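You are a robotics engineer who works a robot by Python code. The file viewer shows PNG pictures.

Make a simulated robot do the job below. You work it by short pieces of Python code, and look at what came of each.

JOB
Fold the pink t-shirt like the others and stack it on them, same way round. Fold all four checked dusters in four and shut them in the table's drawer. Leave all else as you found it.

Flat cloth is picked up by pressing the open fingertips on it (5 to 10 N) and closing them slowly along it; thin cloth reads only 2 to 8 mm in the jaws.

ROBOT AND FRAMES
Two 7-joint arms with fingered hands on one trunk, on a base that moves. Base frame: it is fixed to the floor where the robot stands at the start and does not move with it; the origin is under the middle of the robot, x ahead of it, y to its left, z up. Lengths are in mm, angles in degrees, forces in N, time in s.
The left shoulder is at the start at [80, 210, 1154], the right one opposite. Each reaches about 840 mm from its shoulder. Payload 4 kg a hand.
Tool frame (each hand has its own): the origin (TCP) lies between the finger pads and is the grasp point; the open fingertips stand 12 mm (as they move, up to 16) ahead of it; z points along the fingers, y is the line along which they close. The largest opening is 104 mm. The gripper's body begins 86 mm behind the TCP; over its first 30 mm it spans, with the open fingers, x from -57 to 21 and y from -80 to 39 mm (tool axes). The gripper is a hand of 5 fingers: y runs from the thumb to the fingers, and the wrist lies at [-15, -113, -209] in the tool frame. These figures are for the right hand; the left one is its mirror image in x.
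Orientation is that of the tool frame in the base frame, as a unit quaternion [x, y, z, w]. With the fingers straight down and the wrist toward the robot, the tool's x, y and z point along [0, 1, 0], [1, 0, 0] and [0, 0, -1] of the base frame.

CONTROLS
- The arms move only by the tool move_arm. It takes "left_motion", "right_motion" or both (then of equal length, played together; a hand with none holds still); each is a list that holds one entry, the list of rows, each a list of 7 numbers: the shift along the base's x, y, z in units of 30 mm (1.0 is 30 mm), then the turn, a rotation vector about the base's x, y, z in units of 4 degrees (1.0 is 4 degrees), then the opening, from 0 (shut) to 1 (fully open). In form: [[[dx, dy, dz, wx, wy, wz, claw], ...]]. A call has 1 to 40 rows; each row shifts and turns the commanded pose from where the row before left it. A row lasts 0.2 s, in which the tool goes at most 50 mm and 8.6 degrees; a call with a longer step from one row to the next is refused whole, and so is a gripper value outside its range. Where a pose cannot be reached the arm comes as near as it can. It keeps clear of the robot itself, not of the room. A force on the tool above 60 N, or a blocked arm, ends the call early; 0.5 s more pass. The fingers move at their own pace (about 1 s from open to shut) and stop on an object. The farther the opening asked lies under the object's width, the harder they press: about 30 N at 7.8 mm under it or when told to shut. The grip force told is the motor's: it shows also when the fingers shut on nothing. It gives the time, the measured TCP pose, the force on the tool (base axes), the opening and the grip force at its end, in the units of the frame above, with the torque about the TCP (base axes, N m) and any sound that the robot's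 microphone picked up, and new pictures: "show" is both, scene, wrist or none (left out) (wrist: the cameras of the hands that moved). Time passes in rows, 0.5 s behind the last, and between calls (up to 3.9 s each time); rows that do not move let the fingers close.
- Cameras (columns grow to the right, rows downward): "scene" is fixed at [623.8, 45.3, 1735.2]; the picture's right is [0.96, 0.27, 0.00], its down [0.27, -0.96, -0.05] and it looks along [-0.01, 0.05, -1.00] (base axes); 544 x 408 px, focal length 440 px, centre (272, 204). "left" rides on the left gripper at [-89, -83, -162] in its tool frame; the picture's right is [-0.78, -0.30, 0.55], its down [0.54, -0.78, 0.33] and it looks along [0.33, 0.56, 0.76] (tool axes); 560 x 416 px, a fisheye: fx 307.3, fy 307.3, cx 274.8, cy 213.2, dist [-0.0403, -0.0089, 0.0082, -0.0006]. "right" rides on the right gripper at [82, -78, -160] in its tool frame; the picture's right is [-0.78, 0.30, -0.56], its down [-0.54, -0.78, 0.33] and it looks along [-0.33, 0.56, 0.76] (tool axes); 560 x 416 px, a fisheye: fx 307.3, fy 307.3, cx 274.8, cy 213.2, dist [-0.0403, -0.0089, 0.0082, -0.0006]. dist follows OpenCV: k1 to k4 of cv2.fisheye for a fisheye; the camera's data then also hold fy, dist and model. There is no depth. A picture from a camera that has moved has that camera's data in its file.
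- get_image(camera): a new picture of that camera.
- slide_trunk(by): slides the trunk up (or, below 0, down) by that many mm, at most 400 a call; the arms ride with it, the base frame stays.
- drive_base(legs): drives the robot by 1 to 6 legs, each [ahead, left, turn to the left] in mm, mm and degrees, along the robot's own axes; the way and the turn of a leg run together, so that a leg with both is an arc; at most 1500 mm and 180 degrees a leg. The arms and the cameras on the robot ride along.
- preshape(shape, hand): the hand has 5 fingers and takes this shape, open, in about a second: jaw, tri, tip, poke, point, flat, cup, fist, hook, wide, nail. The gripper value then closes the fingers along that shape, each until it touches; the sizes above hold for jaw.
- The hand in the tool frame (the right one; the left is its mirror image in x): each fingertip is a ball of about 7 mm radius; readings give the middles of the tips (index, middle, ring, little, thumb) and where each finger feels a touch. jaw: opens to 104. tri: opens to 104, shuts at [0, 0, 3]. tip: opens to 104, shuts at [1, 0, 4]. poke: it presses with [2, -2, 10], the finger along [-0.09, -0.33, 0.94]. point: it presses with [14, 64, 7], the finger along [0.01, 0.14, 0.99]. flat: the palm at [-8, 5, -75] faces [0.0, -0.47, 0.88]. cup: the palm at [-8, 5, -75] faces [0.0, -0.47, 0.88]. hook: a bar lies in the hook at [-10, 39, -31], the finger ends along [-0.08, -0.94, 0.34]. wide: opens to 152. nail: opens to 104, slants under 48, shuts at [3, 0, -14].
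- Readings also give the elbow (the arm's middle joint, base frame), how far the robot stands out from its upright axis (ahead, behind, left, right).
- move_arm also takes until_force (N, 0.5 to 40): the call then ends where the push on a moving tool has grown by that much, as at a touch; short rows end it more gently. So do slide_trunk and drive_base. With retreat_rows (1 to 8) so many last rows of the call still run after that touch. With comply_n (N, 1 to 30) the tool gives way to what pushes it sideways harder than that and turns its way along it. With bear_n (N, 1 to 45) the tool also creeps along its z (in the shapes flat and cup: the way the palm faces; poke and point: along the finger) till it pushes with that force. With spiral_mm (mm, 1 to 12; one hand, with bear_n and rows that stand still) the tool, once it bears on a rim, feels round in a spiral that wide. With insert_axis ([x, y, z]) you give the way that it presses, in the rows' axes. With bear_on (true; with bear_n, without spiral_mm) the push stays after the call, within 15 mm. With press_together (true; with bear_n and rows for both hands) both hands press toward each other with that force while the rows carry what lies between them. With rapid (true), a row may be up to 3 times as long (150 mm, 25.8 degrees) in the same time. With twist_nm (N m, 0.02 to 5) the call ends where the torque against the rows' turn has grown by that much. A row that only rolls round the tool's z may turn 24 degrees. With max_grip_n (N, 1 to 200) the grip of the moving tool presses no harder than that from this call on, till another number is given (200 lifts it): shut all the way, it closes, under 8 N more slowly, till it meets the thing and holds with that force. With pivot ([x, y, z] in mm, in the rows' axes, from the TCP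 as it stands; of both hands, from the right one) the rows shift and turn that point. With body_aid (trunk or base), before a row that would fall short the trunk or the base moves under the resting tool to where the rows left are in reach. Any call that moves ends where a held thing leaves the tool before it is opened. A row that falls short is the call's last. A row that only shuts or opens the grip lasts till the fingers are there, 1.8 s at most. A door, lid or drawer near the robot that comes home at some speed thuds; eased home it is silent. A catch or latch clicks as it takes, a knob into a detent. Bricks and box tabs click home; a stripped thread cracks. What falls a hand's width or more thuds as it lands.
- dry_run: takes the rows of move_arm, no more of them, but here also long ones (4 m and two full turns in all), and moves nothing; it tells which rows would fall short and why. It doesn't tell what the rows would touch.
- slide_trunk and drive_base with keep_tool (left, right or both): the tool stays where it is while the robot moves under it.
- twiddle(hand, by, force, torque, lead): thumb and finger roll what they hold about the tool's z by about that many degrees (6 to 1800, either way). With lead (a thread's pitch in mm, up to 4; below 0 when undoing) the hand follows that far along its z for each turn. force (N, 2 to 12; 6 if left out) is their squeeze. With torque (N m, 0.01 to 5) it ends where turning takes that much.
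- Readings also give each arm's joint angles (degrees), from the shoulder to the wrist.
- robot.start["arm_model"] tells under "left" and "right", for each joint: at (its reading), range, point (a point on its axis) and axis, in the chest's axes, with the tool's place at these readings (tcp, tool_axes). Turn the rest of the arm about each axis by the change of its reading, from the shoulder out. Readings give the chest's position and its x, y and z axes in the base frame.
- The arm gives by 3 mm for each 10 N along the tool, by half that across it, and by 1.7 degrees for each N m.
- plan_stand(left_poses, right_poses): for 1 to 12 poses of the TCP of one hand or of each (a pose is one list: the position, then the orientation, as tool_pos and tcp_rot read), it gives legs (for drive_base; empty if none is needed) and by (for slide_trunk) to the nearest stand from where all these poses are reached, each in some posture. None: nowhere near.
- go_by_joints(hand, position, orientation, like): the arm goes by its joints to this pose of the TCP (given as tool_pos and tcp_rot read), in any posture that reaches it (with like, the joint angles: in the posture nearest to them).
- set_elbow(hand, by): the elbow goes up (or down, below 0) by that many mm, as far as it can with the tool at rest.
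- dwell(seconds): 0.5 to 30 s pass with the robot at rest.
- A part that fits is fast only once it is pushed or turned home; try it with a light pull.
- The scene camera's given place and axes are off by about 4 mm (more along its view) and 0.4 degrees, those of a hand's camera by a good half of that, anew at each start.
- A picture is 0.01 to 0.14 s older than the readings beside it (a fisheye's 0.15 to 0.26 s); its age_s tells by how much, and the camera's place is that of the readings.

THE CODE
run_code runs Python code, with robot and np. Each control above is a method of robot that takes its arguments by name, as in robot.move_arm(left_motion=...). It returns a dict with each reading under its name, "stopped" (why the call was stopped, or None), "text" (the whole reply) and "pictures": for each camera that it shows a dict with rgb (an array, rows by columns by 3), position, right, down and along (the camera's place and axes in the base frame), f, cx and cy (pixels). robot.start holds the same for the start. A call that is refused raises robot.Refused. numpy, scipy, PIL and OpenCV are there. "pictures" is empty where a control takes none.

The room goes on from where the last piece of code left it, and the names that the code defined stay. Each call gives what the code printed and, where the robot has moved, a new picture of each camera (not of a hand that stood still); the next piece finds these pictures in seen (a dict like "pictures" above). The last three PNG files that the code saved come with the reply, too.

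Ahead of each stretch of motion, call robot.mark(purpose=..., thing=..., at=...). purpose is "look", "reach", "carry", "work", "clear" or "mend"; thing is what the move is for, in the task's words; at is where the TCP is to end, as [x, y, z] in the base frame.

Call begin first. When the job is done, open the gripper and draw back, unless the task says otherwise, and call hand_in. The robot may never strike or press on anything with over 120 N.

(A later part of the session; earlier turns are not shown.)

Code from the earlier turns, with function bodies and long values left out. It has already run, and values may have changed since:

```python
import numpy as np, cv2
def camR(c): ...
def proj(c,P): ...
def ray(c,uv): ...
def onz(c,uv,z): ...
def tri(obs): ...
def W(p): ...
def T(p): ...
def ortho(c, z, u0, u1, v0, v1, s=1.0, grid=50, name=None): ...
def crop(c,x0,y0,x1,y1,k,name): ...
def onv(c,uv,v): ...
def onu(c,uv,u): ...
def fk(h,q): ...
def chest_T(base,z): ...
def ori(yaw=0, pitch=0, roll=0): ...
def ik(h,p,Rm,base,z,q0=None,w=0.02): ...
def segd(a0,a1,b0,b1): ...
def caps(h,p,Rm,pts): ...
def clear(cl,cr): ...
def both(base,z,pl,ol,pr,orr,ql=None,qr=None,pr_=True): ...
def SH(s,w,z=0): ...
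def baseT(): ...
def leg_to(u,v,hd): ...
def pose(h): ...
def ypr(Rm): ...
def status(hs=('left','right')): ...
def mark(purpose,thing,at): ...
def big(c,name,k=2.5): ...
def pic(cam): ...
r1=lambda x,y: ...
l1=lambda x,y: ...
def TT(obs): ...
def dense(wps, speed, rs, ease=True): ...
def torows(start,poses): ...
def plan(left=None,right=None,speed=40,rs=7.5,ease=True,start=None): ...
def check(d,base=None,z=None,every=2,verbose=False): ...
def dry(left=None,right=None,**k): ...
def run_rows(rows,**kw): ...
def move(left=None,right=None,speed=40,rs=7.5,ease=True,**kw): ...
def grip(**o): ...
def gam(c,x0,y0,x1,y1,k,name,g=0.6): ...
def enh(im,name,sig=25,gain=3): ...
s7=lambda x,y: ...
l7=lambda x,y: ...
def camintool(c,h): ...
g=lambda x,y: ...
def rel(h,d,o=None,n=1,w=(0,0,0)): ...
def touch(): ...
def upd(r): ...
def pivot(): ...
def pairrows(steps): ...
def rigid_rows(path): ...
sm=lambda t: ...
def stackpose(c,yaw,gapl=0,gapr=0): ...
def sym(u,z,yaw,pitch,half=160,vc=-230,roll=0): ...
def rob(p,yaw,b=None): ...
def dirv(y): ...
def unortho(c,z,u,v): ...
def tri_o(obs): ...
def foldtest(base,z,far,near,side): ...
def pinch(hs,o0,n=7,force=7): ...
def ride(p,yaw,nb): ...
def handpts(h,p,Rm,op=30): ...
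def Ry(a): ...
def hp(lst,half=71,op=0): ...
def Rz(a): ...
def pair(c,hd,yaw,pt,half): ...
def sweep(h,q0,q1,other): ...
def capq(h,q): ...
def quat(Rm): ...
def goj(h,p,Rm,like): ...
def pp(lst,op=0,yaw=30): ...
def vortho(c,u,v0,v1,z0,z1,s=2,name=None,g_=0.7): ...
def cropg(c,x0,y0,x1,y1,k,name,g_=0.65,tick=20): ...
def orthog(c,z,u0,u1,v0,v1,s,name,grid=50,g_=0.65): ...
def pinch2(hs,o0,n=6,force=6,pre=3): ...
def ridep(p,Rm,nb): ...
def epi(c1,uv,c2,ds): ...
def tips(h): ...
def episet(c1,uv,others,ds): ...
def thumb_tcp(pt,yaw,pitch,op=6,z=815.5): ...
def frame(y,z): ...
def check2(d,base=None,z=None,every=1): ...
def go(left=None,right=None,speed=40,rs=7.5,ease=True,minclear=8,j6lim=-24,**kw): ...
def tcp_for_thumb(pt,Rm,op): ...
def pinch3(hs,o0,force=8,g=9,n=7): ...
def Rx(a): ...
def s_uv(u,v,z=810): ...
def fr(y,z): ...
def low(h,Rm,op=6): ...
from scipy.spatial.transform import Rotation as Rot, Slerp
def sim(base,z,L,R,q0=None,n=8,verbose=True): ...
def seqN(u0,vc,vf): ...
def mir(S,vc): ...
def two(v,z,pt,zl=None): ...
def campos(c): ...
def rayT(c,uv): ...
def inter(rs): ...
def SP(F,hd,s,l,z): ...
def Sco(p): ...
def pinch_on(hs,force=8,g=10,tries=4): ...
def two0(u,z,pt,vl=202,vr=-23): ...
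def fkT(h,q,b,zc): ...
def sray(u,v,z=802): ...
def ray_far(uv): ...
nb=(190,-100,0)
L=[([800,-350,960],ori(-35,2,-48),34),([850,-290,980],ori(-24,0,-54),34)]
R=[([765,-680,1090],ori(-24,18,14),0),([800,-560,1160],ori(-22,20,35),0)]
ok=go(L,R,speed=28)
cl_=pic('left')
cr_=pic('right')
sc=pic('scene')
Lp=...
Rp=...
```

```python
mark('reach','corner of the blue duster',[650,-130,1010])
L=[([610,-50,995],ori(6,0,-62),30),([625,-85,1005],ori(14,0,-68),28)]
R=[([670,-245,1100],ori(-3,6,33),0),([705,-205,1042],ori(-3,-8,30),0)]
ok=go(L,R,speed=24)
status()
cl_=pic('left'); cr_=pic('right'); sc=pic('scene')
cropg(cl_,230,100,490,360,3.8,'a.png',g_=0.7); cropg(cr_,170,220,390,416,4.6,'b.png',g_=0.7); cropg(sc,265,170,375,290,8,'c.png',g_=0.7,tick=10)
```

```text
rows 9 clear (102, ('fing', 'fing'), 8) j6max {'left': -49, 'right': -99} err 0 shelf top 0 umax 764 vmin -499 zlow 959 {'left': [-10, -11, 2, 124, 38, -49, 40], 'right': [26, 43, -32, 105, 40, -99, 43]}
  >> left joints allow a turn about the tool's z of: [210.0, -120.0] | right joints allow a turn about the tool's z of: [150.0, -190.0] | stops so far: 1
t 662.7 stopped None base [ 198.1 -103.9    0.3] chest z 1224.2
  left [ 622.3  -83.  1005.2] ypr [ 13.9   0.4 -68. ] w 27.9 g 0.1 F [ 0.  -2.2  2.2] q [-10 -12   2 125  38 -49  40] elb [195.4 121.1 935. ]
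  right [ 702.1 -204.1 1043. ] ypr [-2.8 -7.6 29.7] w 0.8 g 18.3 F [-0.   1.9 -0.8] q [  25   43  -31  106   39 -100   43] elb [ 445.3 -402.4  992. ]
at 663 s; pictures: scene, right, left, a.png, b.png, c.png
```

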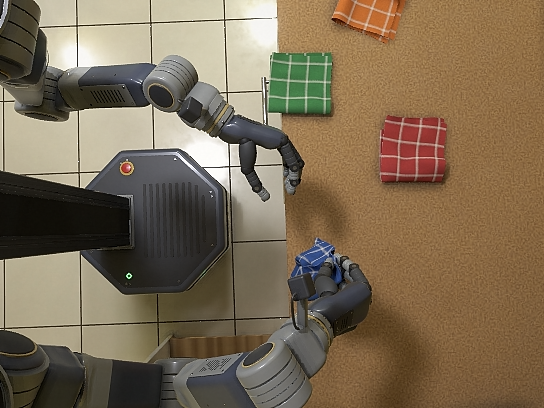

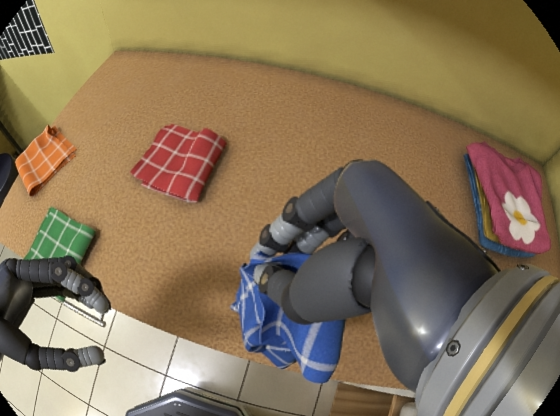

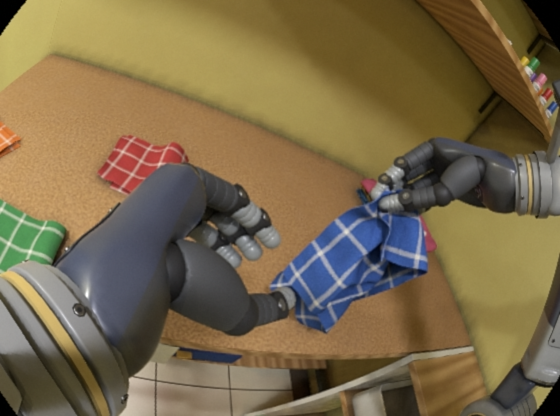

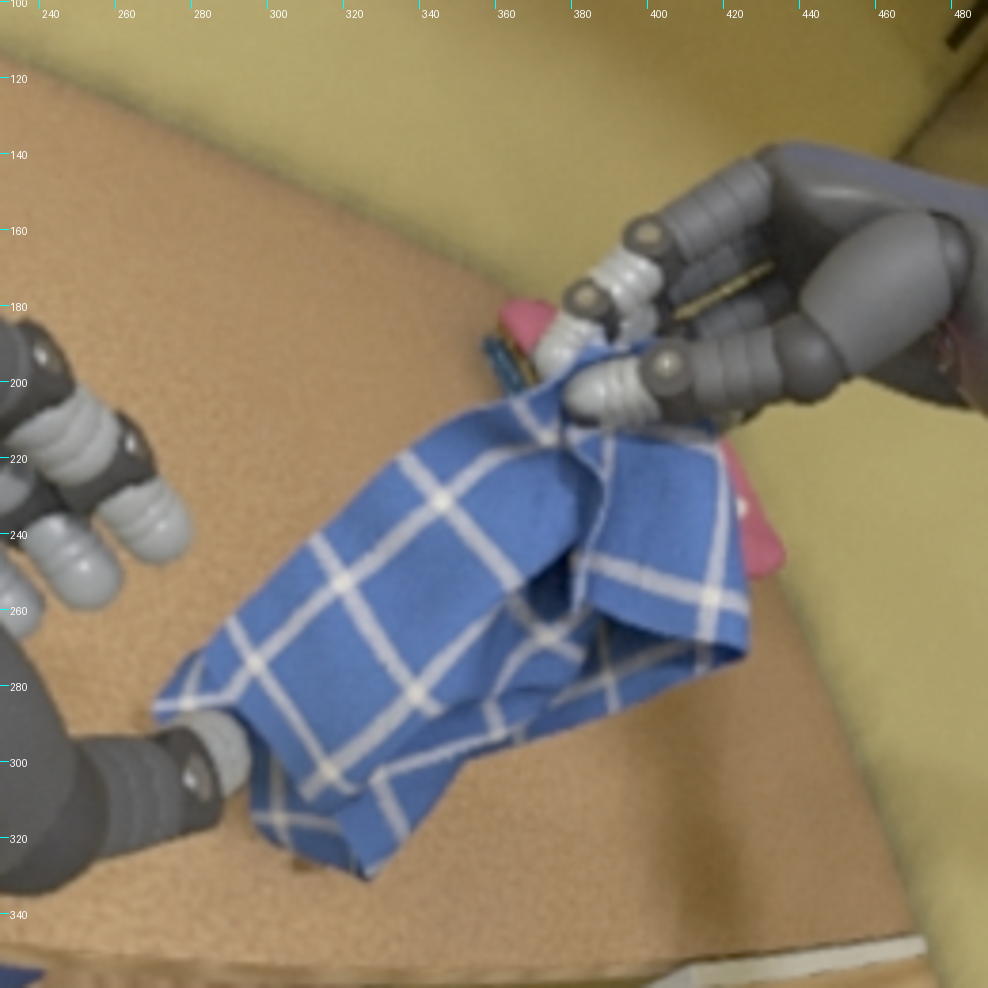

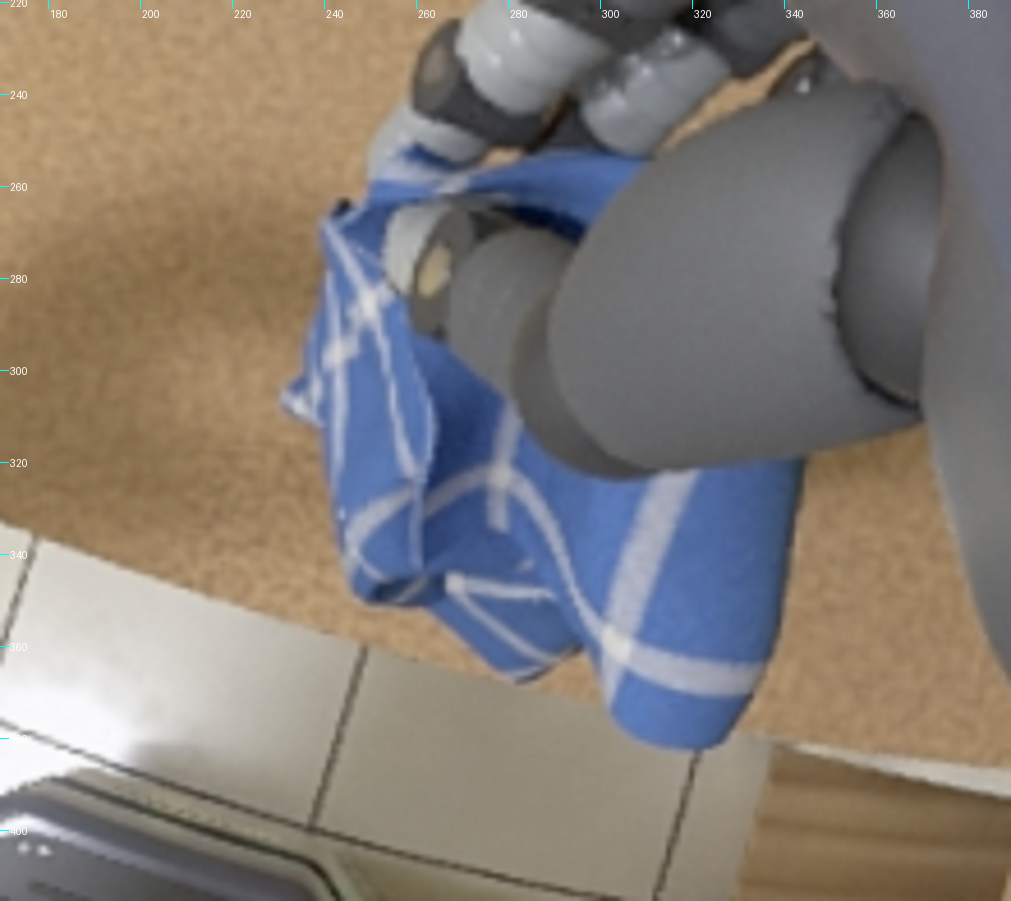

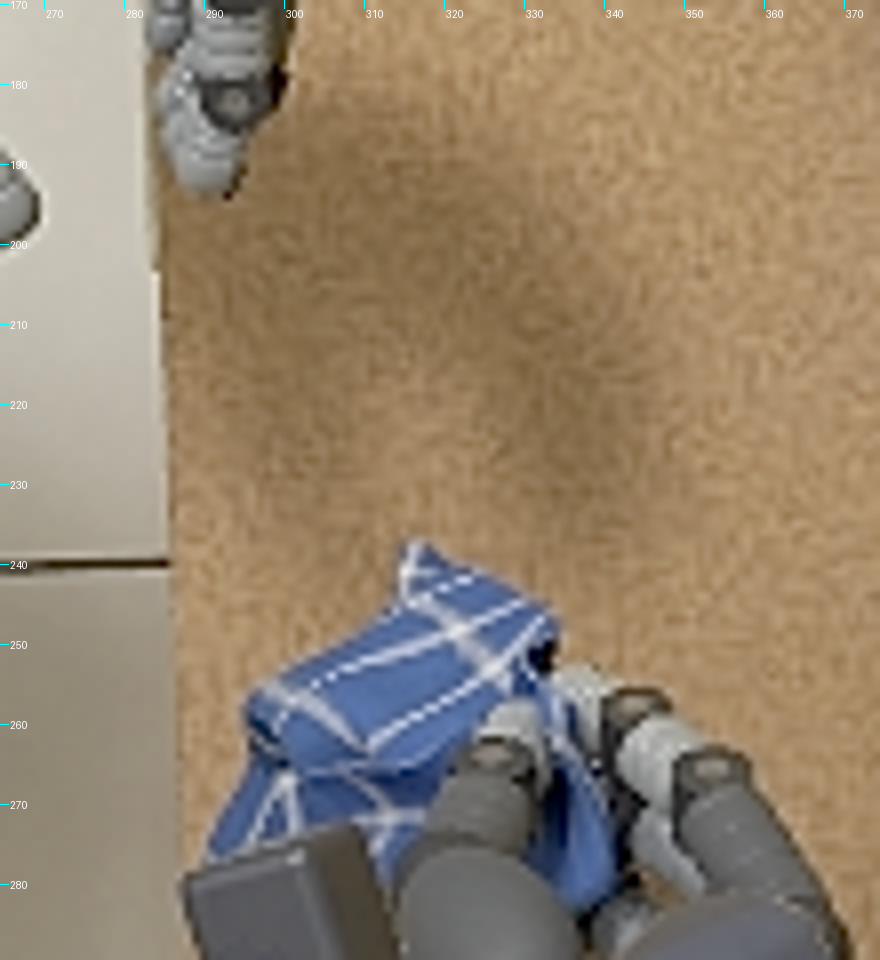

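```python
for n_,a,b in [('B',(381.5,260),(260,343)),('edge16',(383,246),(260,327)),('edge35',(390,228),(264,310)),('x1',(385,247),(279,323)),('bot1',(384,259),(278,335)),('x2',(417,257),(303,360)),('bot2',(416,269),(303,373)),('tipR',(426,273),(320,382)),('Afold',(365,254),(259,322)),('Ax',(346,231),(250,286)),('Ax3',(339,282),(246,338)),('back',(374,268),(288,343))]:
    p,e=inter([rayT(cl_,a),rayT(cr_,b)]); print(n_,np.round(p),e)
print(inter([rayT(cl_,(365,254)),rayT(sc,(310,263))]),inter([rayT(cl_,(339,282)),rayT(sc,(300,257))]),inter([rayT(cl_,(381.5,260)),rayT(sc,(303,266))]),campos(cl_))
cropg(cl_,340,190,440,300,9,'a.png',g_=0.7)
```

```text
B [ 658. -209. 1009.] [0.1, 0.1]
edge16 [ 668. -206. 1018.] [0.3, 0.3]
edge35 [ 678. -205. 1033.] [0.2, 0.2]
x1 [ 675. -218. 1013.] [0.7, 0.7]
bot1 [ 666. -220. 1005.] [1.2, 1.2]
x2 [ 653. -238. 1032.] [0.0, 0.0]
bot2 [ 644. -241. 1024.] [0.2, 0.2]
tipR [ 640. -254. 1027.] [0.2, 0.2]
Afold [ 673. -204.  996.] [0.4, 0.4]
Ax [ 700. -189.  994.] [0.1, 0.1]
Ax3 [ 660. -196.  960.] [0.1, 0.1]
back [ 666. -229.  985.] [2.4, 2.4]
(array([ 671.7, -207.4,  995.1]), [3.2, 3.2]) (array([ 658. , -199. ,  959.2]), [3.7, 3.7]) (array([ 657.9, -211.7, 1008. ]), [1.8, 1.8]) [ 511.6   11.  1147.7]
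at 663 s; pictures: a.png
```

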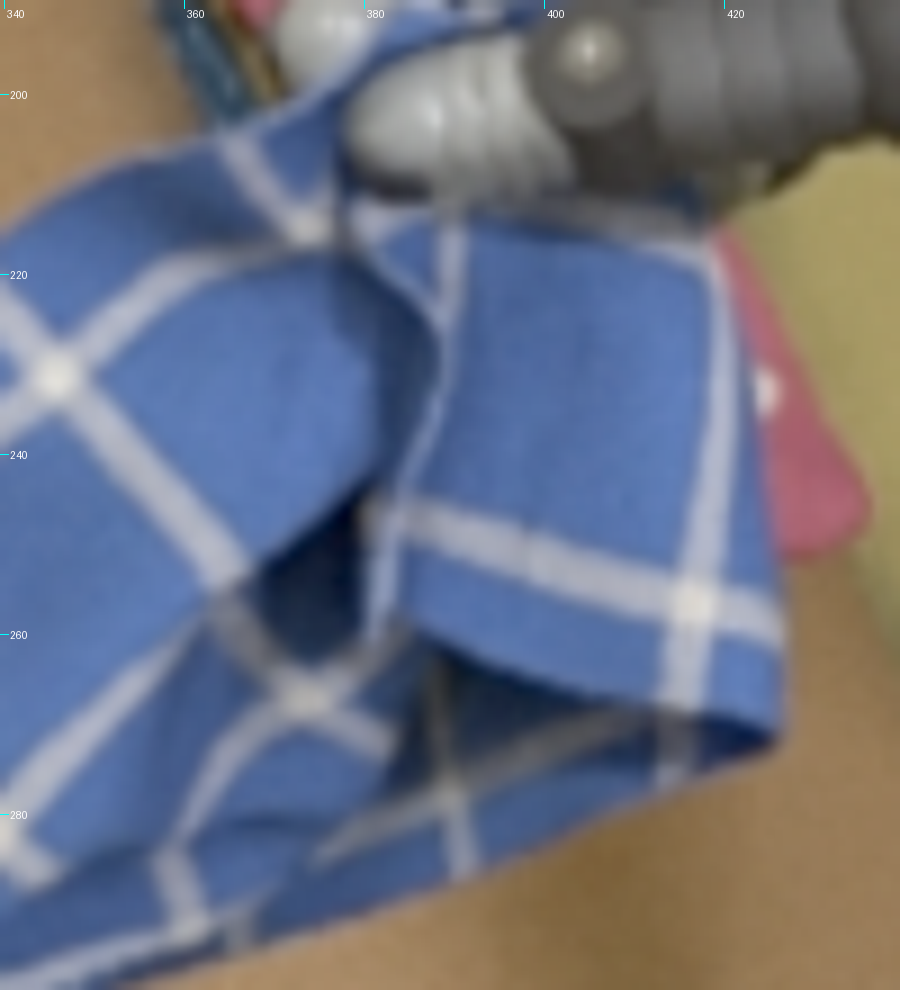

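```python
old_ray=rayT(cl_,(297,317)); old_p=pose('right')[0]
mark('reach','lowest corner of the blue duster',[690,-200,960])
L=[([640,-95,975],ori(14,0,-70),30)]
R=[([700,-208,1165],ori(-3,18,34),0)]
ok=go(L,R,speed=24)
status()
cl_=pic('left'); cr_=pic('right'); sc=pic('scene')
cropg(cl_,260,60,520,320,3.8,'a.png',g_=0.7); cropg(cr_,170,220,390,416,4.6,'b.png',g_=0.7); cropg(sc,275,190,385,310,8,'c.png',g_=0.7,tick=10)
```

```text
rows 7 clear (105, ('fing', 'fing'), 0) j6max {'left': -42, 'right': -93} err 0 shelf top 0 umax 759 vmin -476 zlow 936 {'left': [-11, -11, 1, 116, 43, -42, 35], 'right': [27, 47, -26, 120, 39, -93, 42]}
  >> left joints allow a turn about the tool's z of: [200.0, -130.0] | right joints allow a turn about the tool's z of: [120.0, -210.0] | stops so far: 1
t 664.8 stopped None base [ 198.1 -103.9    0.3] chest z 1224.2
  left [639.7 -95.6 974.8] ypr [ 14.2  -0.5 -69.7] w 29.3 g 0.0 F [-0.3 -1.2  1.4] q [-11 -11   1 117  41 -42  37] elb [199.8 121.8 934. ]
  right [ 700.  -207.7 1165.9] ypr [-3.3 17.8 34.5] w 0.8 g 18.2 F [-1.6  1.  -0.2] q [ 27  48 -26 120  40 -93  43] elb [ 459.4 -414.3 1009. ]
at 665 s; pictures: scene, right, left, a.png, b.png, c.png
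```

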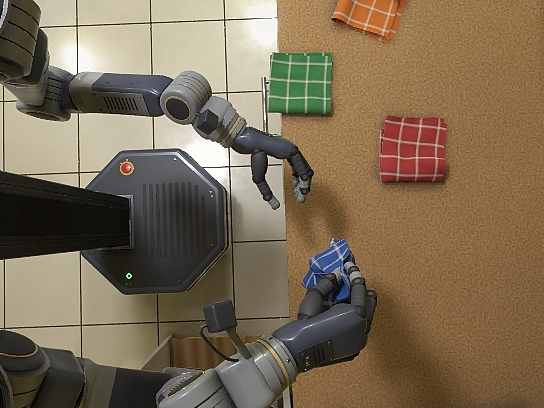

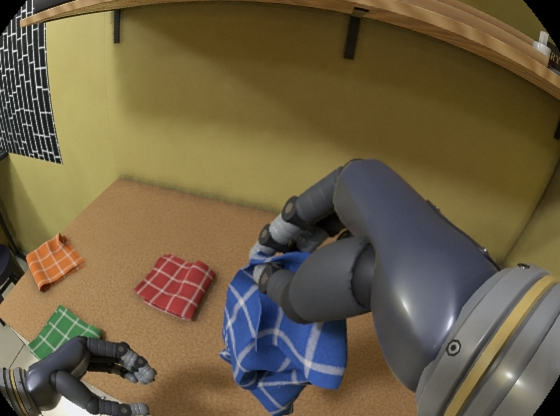

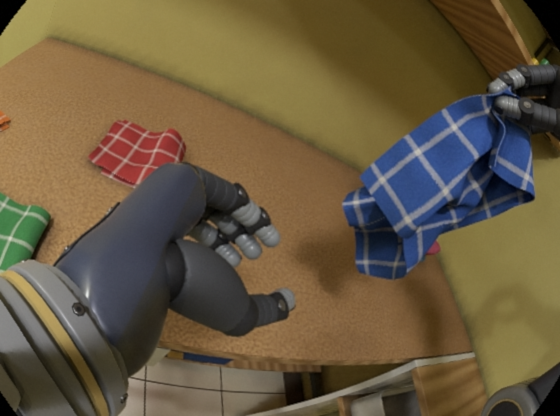

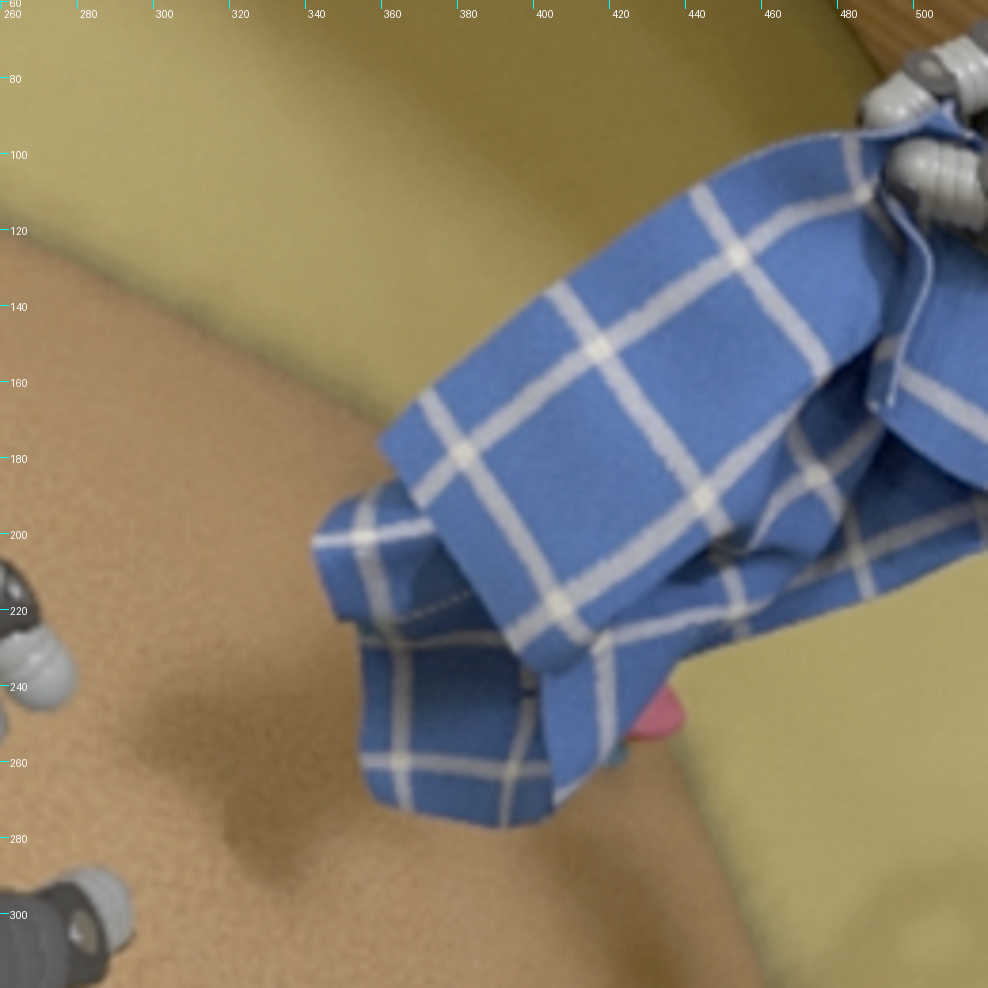

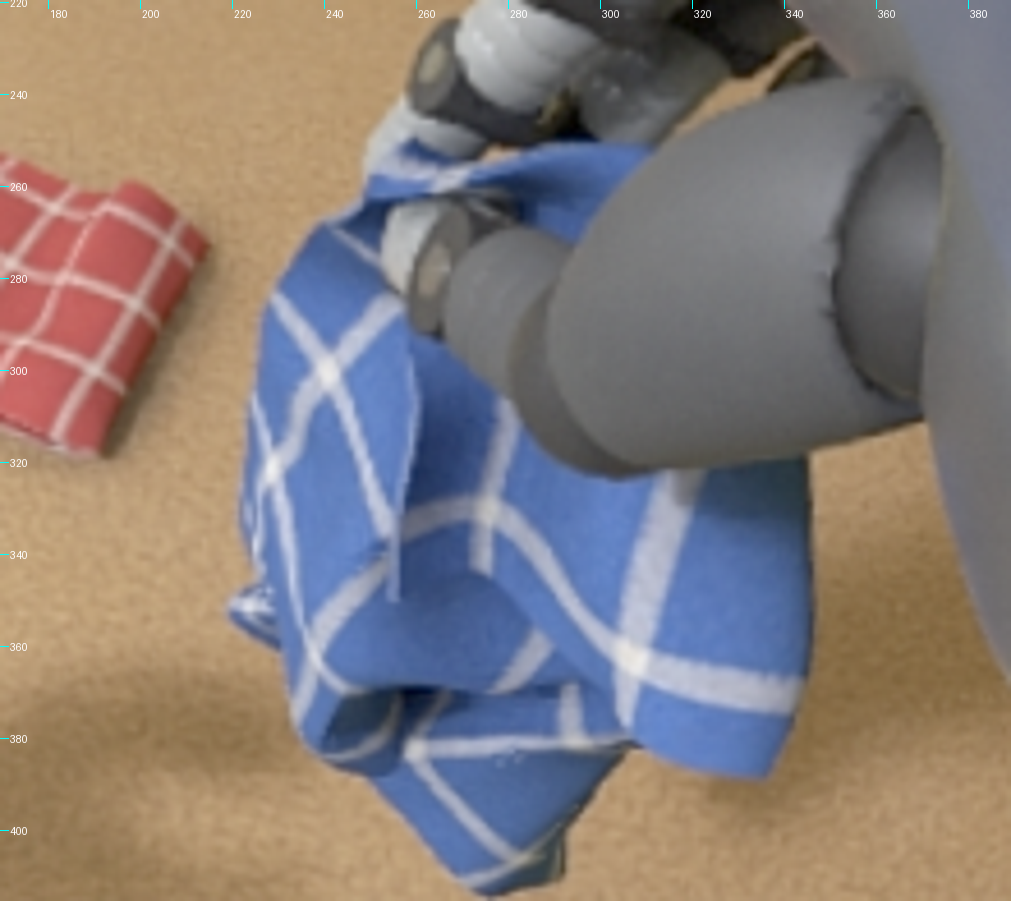

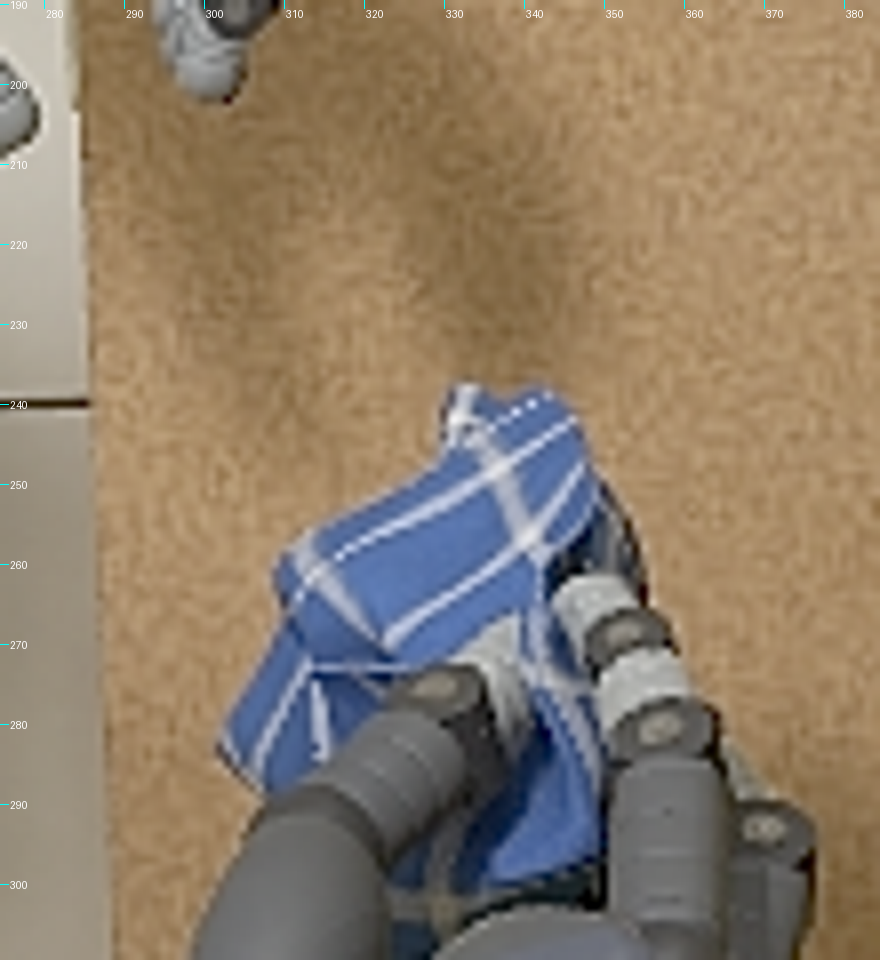

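```python
from scipy.optimize import least_squares
def pnp(c,obs,x0,R0):
    rs=[rayT(c,uv) for uv,_ in obs]
    def f(x):
        Rm=Rot.from_rotvec(x[3:]).as_matrix()@R0; out=[]
        for (o,d),(_,m) in zip(rs,obs):
            p=x[:3]+Rm@np.array([m[0],m[1],0]); out+=list(np.cross(p-o,d))
        return out
    r=least_squares(f,np.r_[x0,0,0,0]); return r.x[:3],Rot.from_rotvec(r.x[3:]).as_matrix()@R0,np.sqrt(2*r.cost/len(obs))
obs=[((365,259.5),(15,15)),((394,263),(55,15)),((365,227),(15,55)),((398,227),(55,55)),((357.5,270),(0,0)),((354,259),(0,15)),((366,273),(15,0)),((392,277.5),(55,0)),((354,227),(0,55))]
for e1,e2 in [((-.3,-.9,.3),(.5,.3,.8)),((-.9,-.2,.4),(.3,-.5,.8)),((-.8,.3,.5),(.6,.2,.7)),((0,-1,0),(0,0,1))]:
    e1=np.array(e1);e1=e1/np.linalg.norm(e1);e2=np.array(e2,float);e2-=e1*(e1@e2);e2/=np.linalg.norm(e2)
    p,Rm,e=pnp(cl_,obs,[720,-230,950],np.c_[e1,e2,np.cross(e1,e2)]); print(np.round(p),np.round(Rm.T,2).tolist(),round(e,2))
sh=pose('right')[0]-np.array([623.6,-297.5,1158.3]); o0=np.array([504.7,61,1148.2])
print(inter([(o0+sh,np.array([630,-305,948])-o0),rayT(cl_,(357.5,270))]))
print(inter([(old_ray[0]+pose('right')[0]-old_p,old_ray[1]),rayT(cl_,(357.5,270))]))
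print('foldtip',inter([rayT(cl_,(406,272)),rayT(cr_,(276,414))]),inter([rayT(cl_,(419,227)),rayT(cr_,(260,382))]),inter([rayT(cl_,(392,277)),rayT(cr_,(292,410))]),inter([rayT(cl_,(343,203)),rayT(cr_,(219,352))]),inter([rayT(cl_,(359,175)),rayT(cr_,(222,335))]))
```

```text
[ 697. -239.  933.] [[-0.08, -0.93, 0.36], [0.87, 0.12, 0.49], [-0.49, 0.35, 0.8]] 3.14
[ 714. -263.  918.] [[-0.59, -0.19, 0.78], [0.69, 0.37, 0.62], [-0.41, 0.91, -0.08]] 2.03
[ 714. -263.  918.] [[-0.59, -0.19, 0.78], [0.69, 0.37, 0.62], [-0.41, 0.91, -0.08]] 2.03
[ 697. -239.  933.] [[-0.08, -0.93, 0.36], [0.87, 0.12, 0.49], [-0.49, 0.35, 0.8]] 3.14
(array([ 727.1, -280.9,  914. ]), [5.6, 5.6])
(array([ 700.5, -255.3,  929.3]), [6.1, 6.1])
foldtip (array([ 658.3, -239.1,  993.9]), [0.7, 0.7]) (array([ 675. , -215.5, 1034.5]), [0.1, 0.1]) (array([ 674. , -257.1,  967. ]), [0.1, 0.1]) (array([ 709.5, -162.9, 1000.7]), [0.1, 0.1]) (array([ 719.7, -163.4, 1026.3]), [1.1, 1.1])
at 665 s; pictures: none, as the robot has not moved
```

```python
Rg=ori(-25,0,-78); print(Rg[:,2])
pg=np.array([733,-232,947.])
L=[(pg-Rg[:,2]*70,Rg,34)]
R=[([700,-208,1168],Rz(40)@ori(-3,18,34),0)]
ok=go(L,R,speed=22)
status()
cl_=pic('left'); cr_=pic('right'); sc=pic('scene')
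cropg(cl_,220,100,480,360,3.8,'a.png',g_=0.7); cropg(cr_,120,220,390,416,3.7,'b.png',g_=0.7); cropg(sc,275,170,395,310,7,'c.png',g_=0.7,tick=10)
```

```text
[-0.4 -0.9 -0.2]
rows 8 clear (161, ('fing', 'fing'), 4) j6max {'left': -45, 'right': -91} err 0 shelf top 0 umax 842 vmin -489 zlow 914 {'left': [-7, 39, 4, 49, 78, -74, -6], 'right': [27, 56, -18, 91, 78, -96, 4]}
  >> left joints allow a turn about the tool's z of: [40.0, -100.0] | right joints allow a turn about the tool's z of: [140.0, -90.0] | stops so far: 1
t 667.9 stopped None base [ 198.1 -103.9    0.3] chest z 1224.2
  left [ 762.4 -170.1  961.5] ypr [-24.9  -0.  -78.4] w 32.6 g 0.1 F [-0.6 -2.4  1.7] q [ -7  38   4  51  78 -74  -6] elb [444.6  86.2 976. ]
  right [ 700.9 -207.1 1166.6] ypr [37.1 18.  34.1] w 0.8 g 17.6 F [ 0.4  1.3 -2.4] q [ 28  56 -19  92  79 -96   4] elb [ 482.9 -429.2 1040. ]
at 668 s; pictures: scene, right, left, a.png, b.png, c.png
```

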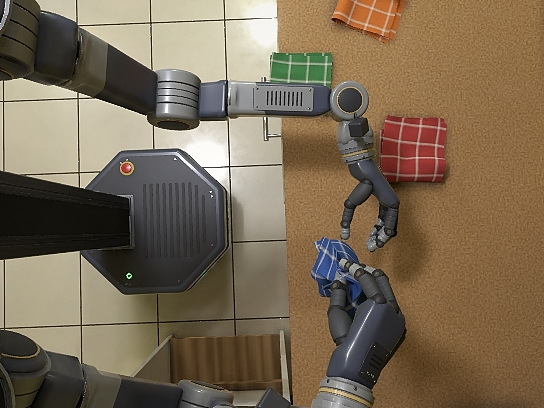

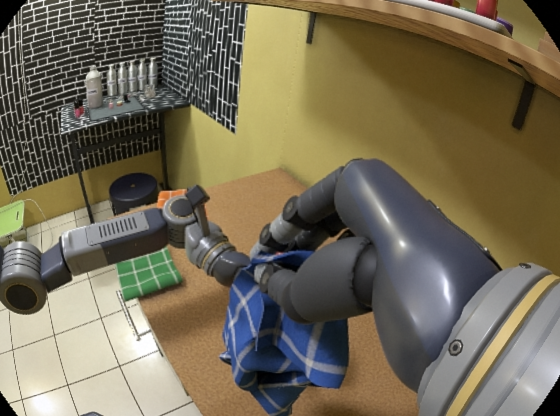

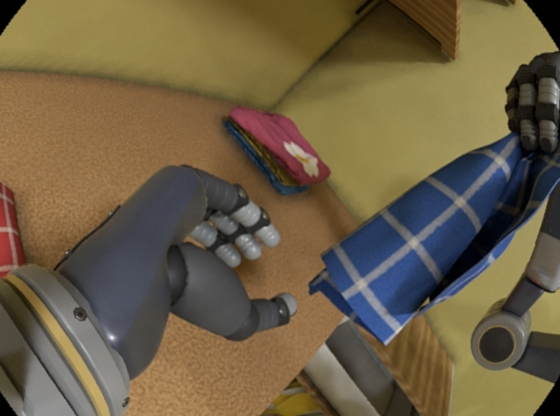

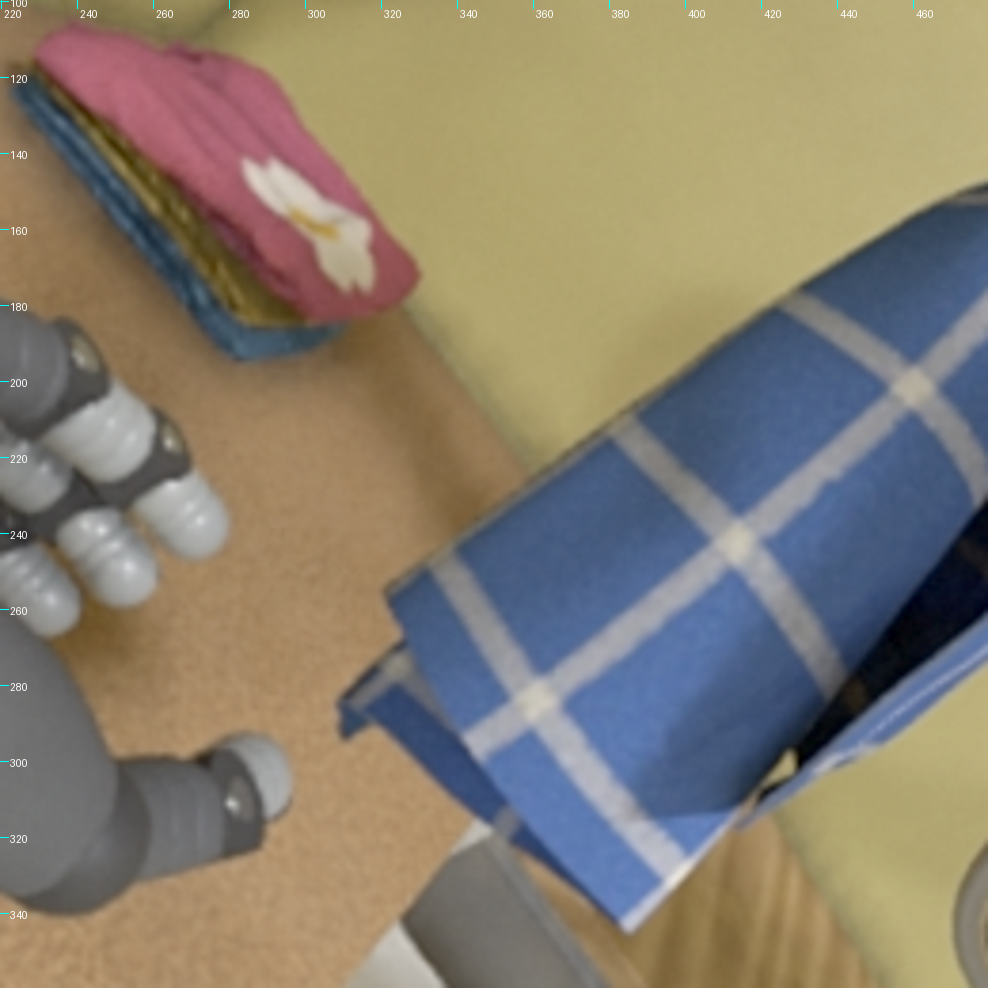

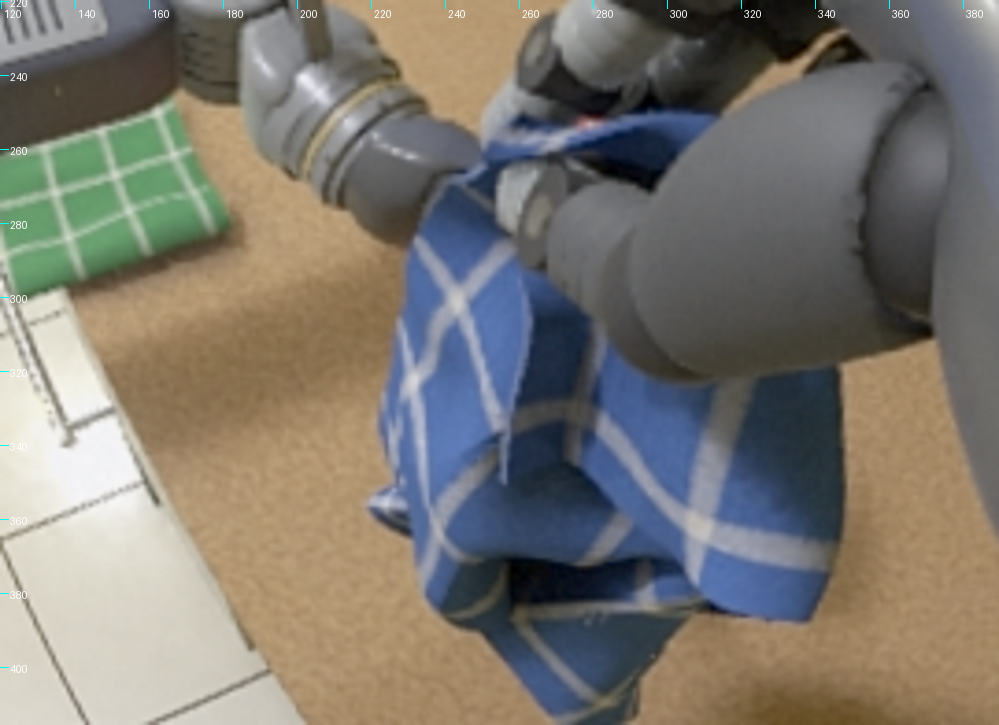

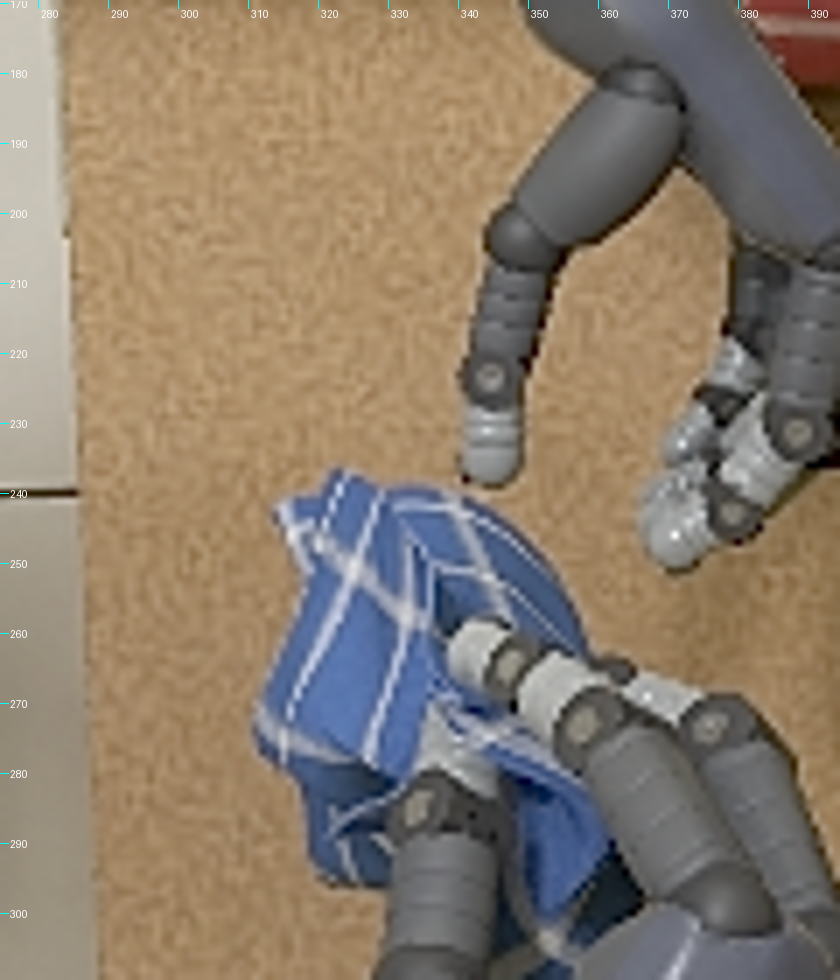

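```python
Rp_=ori(14.2,-0.5,-69.7); op_=np.array([639.7,-95.6,974.8])+Rp_@np.array([-89,-83,-162.])
pl_,Rl_=pose('left')
def ray_prev(uv):
    o,d=rayT(cl_,uv); d=Rp_@(Rl_.T@d); Q=Rz(40.4)
    return pose('right')[0]+Q@(op_-np.array([700,-207.7,1165.9])),Q@d
for n_,a,b in [('C',(357.5,270),(310,294)),('c15',(354,259),(311,283)),('c55',(354,227),(325,272)),('foldtip',(343,203),(385,345)),('A',(359,175),(414,317)),('edge',(348,222),(322,257))]:
    print(n_,inter([ray_prev(a),rayT(cl_,b)]))
cropg(cl_,295,240,400,350,9,'a.png',g_=0.6)
print(campos(cl_))
```

```text
C (array([ 728.8, -234.9,  935.3]), [0.8, 0.8])
c15 (array([ 735. , -225.4,  943.2]), [5.6, 5.6])
c55 (array([ 736.4, -198.2,  972.5]), [7.4, 7.4])
foldtip (array([ 681.6, -166. , 1001.6]), [0.2, 0.2])
A (array([ 690.9, -159.1, 1028.1]), [0.9, 0.9])
edge (array([ 743.9, -192.4,  974.1]), [13.5, 13.5])
[ 746.1   -6.2 1081.6]
at 668 s; pictures: a.png
```

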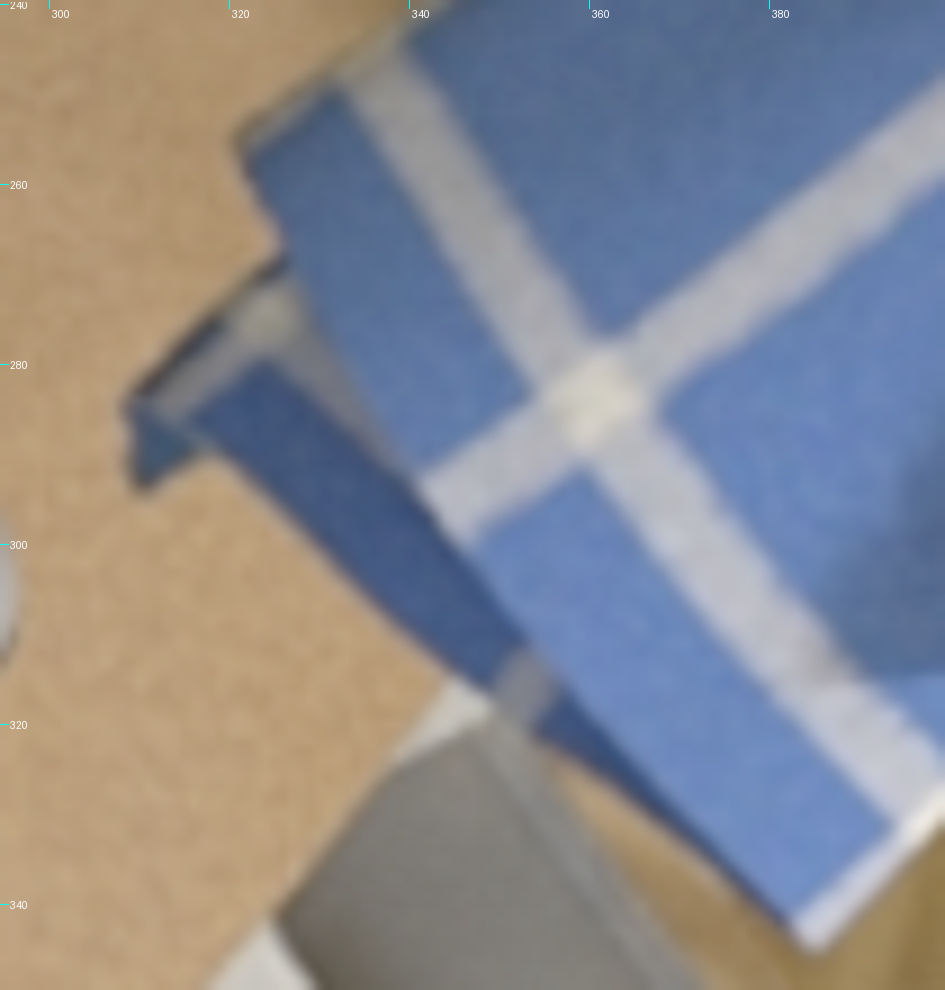

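```python
prevp={'C':(357.5,270),'x16,16':(365,259.5),'16,0':(366,273),'55,0':(392,277.5),'x55,16':(394,263),'0,16':(354,259),'x16,55':(365,227),'0,55':(354,227)}
curp={'a':(310,294),'b':(308,285),'c':(312,286),'d':(324,274),'e':(349,319),'f':(322,257),'g':(336,248),'h':(361,284),'i':(344,296),'j':(326,268),'k':(315,289)}
for k,a in prevp.items():
    res=sorted([(inter([ray_prev(a),rayT(cl_,b)])[1][0],j,np.round(inter([ray_prev(a),rayT(cl_,b)])[0])) for j,b in curp.items()],key=lambda x:x[0])[:3]
    print(k,[(e,j,list(map(int,p))) for e,j,p in res])
for uv in [(343,203),(356,201),(348,222),(361,224),(352,190)]:
    res=sorted([(inter([ray_prev(uv),rayT(cl_,b)])[1][0],j,np.round(inter([ray_prev(uv),rayT(cl_,b)])[0])) for j,b in curp.items()],key=lambda x:x[0])[:3]
    print(uv,[(e,j,list(map(int,p))) for e,j,p in res])
print(inter([rayT(cl_,(361,284)),rayT(sc,(339,242))]),inter([rayT(cl_,(413,242)),rayT(sc,(344,252))]))
```

```text
C [(0.8, 'a', [729, -235, 935]), (1.1, 'e', [693, -226, 958]), (3.6, 'b', [735, -238, 934])]
x16,16 [(1.3, 'c', [735, -231, 946]), (1.6, 'k', [731, -230, 948]), (1.9, 'b', [738, -231, 944])]
16,0 [(0.2, 'c', [734, -245, 937]), (0.5, 'k', [730, -244, 939]), (0.9, 'b', [737, -245, 934])]
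55,0 [(0.1, 'h', [709, -259, 971]), (0.9, 'f', [750, -274, 948]), (3.9, 'j', [740, -269, 950])]
x55,16 [(2.7, 'g', [748, -261, 968]), (3.2, 'h', [712, -247, 979]), (4.4, 'f', [751, -260, 959])]
0,16 [(1.5, 'a', [729, -223, 942]), (1.7, 'e', [696, -215, 963]), (4.2, 'b', [736, -225, 941])]
x16,55 [(0.8, 'd', [738, -204, 975]), (1.4, 'i', [717, -200, 982]), (3.0, 'j', [740, -205, 976])]
0,55 [(0.1, 'b', [738, -195, 964]), (0.3, 'k', [733, -195, 967]), (0.6, 'c', [736, -195, 966])]
(343, 203) [(0.8, 'a', [734, -168, 978]), (1.0, 'e', [707, -167, 990]), (2.8, 'b', [738, -169, 977])]
(356, 201) [(0.6, 'i', [721, -175, 994]), (1.4, 'd', [739, -177, 989]), (3.3, 'j', [740, -178, 990])]
(348, 222) [(0.5, 'a', [733, -186, 966]), (0.7, 'e', [704, -184, 981]), (2.7, 'b', [738, -188, 966])]
(361, 224) [(0.1, 'i', [718, -195, 983]), (2.4, 'd', [737, -199, 976]), (3.5, 'c', [737, -196, 970])]
(352, 190) [(0.2, 'i', [722, -164, 999]), (1.7, 'd', [739, -166, 994]), (3.3, 'c', [739, -163, 990])]
(array([ 719.3, -176. , 1006.7]), [1.8, 1.8]) (array([ 720.6, -190.3, 1044.6]), [1.7, 1.7])
at 668 s; pictures: none, as the robot has not moved
```

```python
Rg=ori(-22,4,-84); pg=np.array([731,-230,952.])
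ok=go([(pg-Rg[:,2]*50+[0,0,-14],Rg,34),(pg-Rg[:,2]*10+[0,0,-9],Rg,34),(pg,Rg,34)],None,speed=14)
status()
cl_=pic('left'); cr_=pic('right'); sc=pic('scene')
cropg(cl_,200,140,440,360,4.1,'a.png',g_=0.7); cropg(sc,275,190,395,330,7,'c.png',g_=0.7,tick=10)
```

```text
rows 7 clear (140, ('cam', 'fing'), 6) j6max {'left': -63} err 0 shelf top 0 umax 838 vmin -257 zlow 889 {'left': [-17, 32, 7, 53, 86, -63, -12]}
  >> left joints allow a turn about the tool's z of: [40.0, -120.0] | stops so far: 1
t 669.8 stopped None base [ 198.1 -103.9    0.3] chest z 1224.2
  left [ 731.1 -230.   952.3] ypr [-22.3   4.1 -83.9] w 32.6 g 0.0 F [-0.2 -1.7  1.1] q [-17  31   7  55  86 -63 -11] elb [407.5  65.6 957. ]
  right [ 700.9 -207.5 1166.9] ypr [37.1 18.  34.1] w 0.8 g 17.7 F [ 0.5  0.8 -1.7] q [ 28  56 -19  92  80 -96   4] elb [ 482.9 -429.2 1040. ]
at 670 s; pictures: scene, left, a.png, c.png
```

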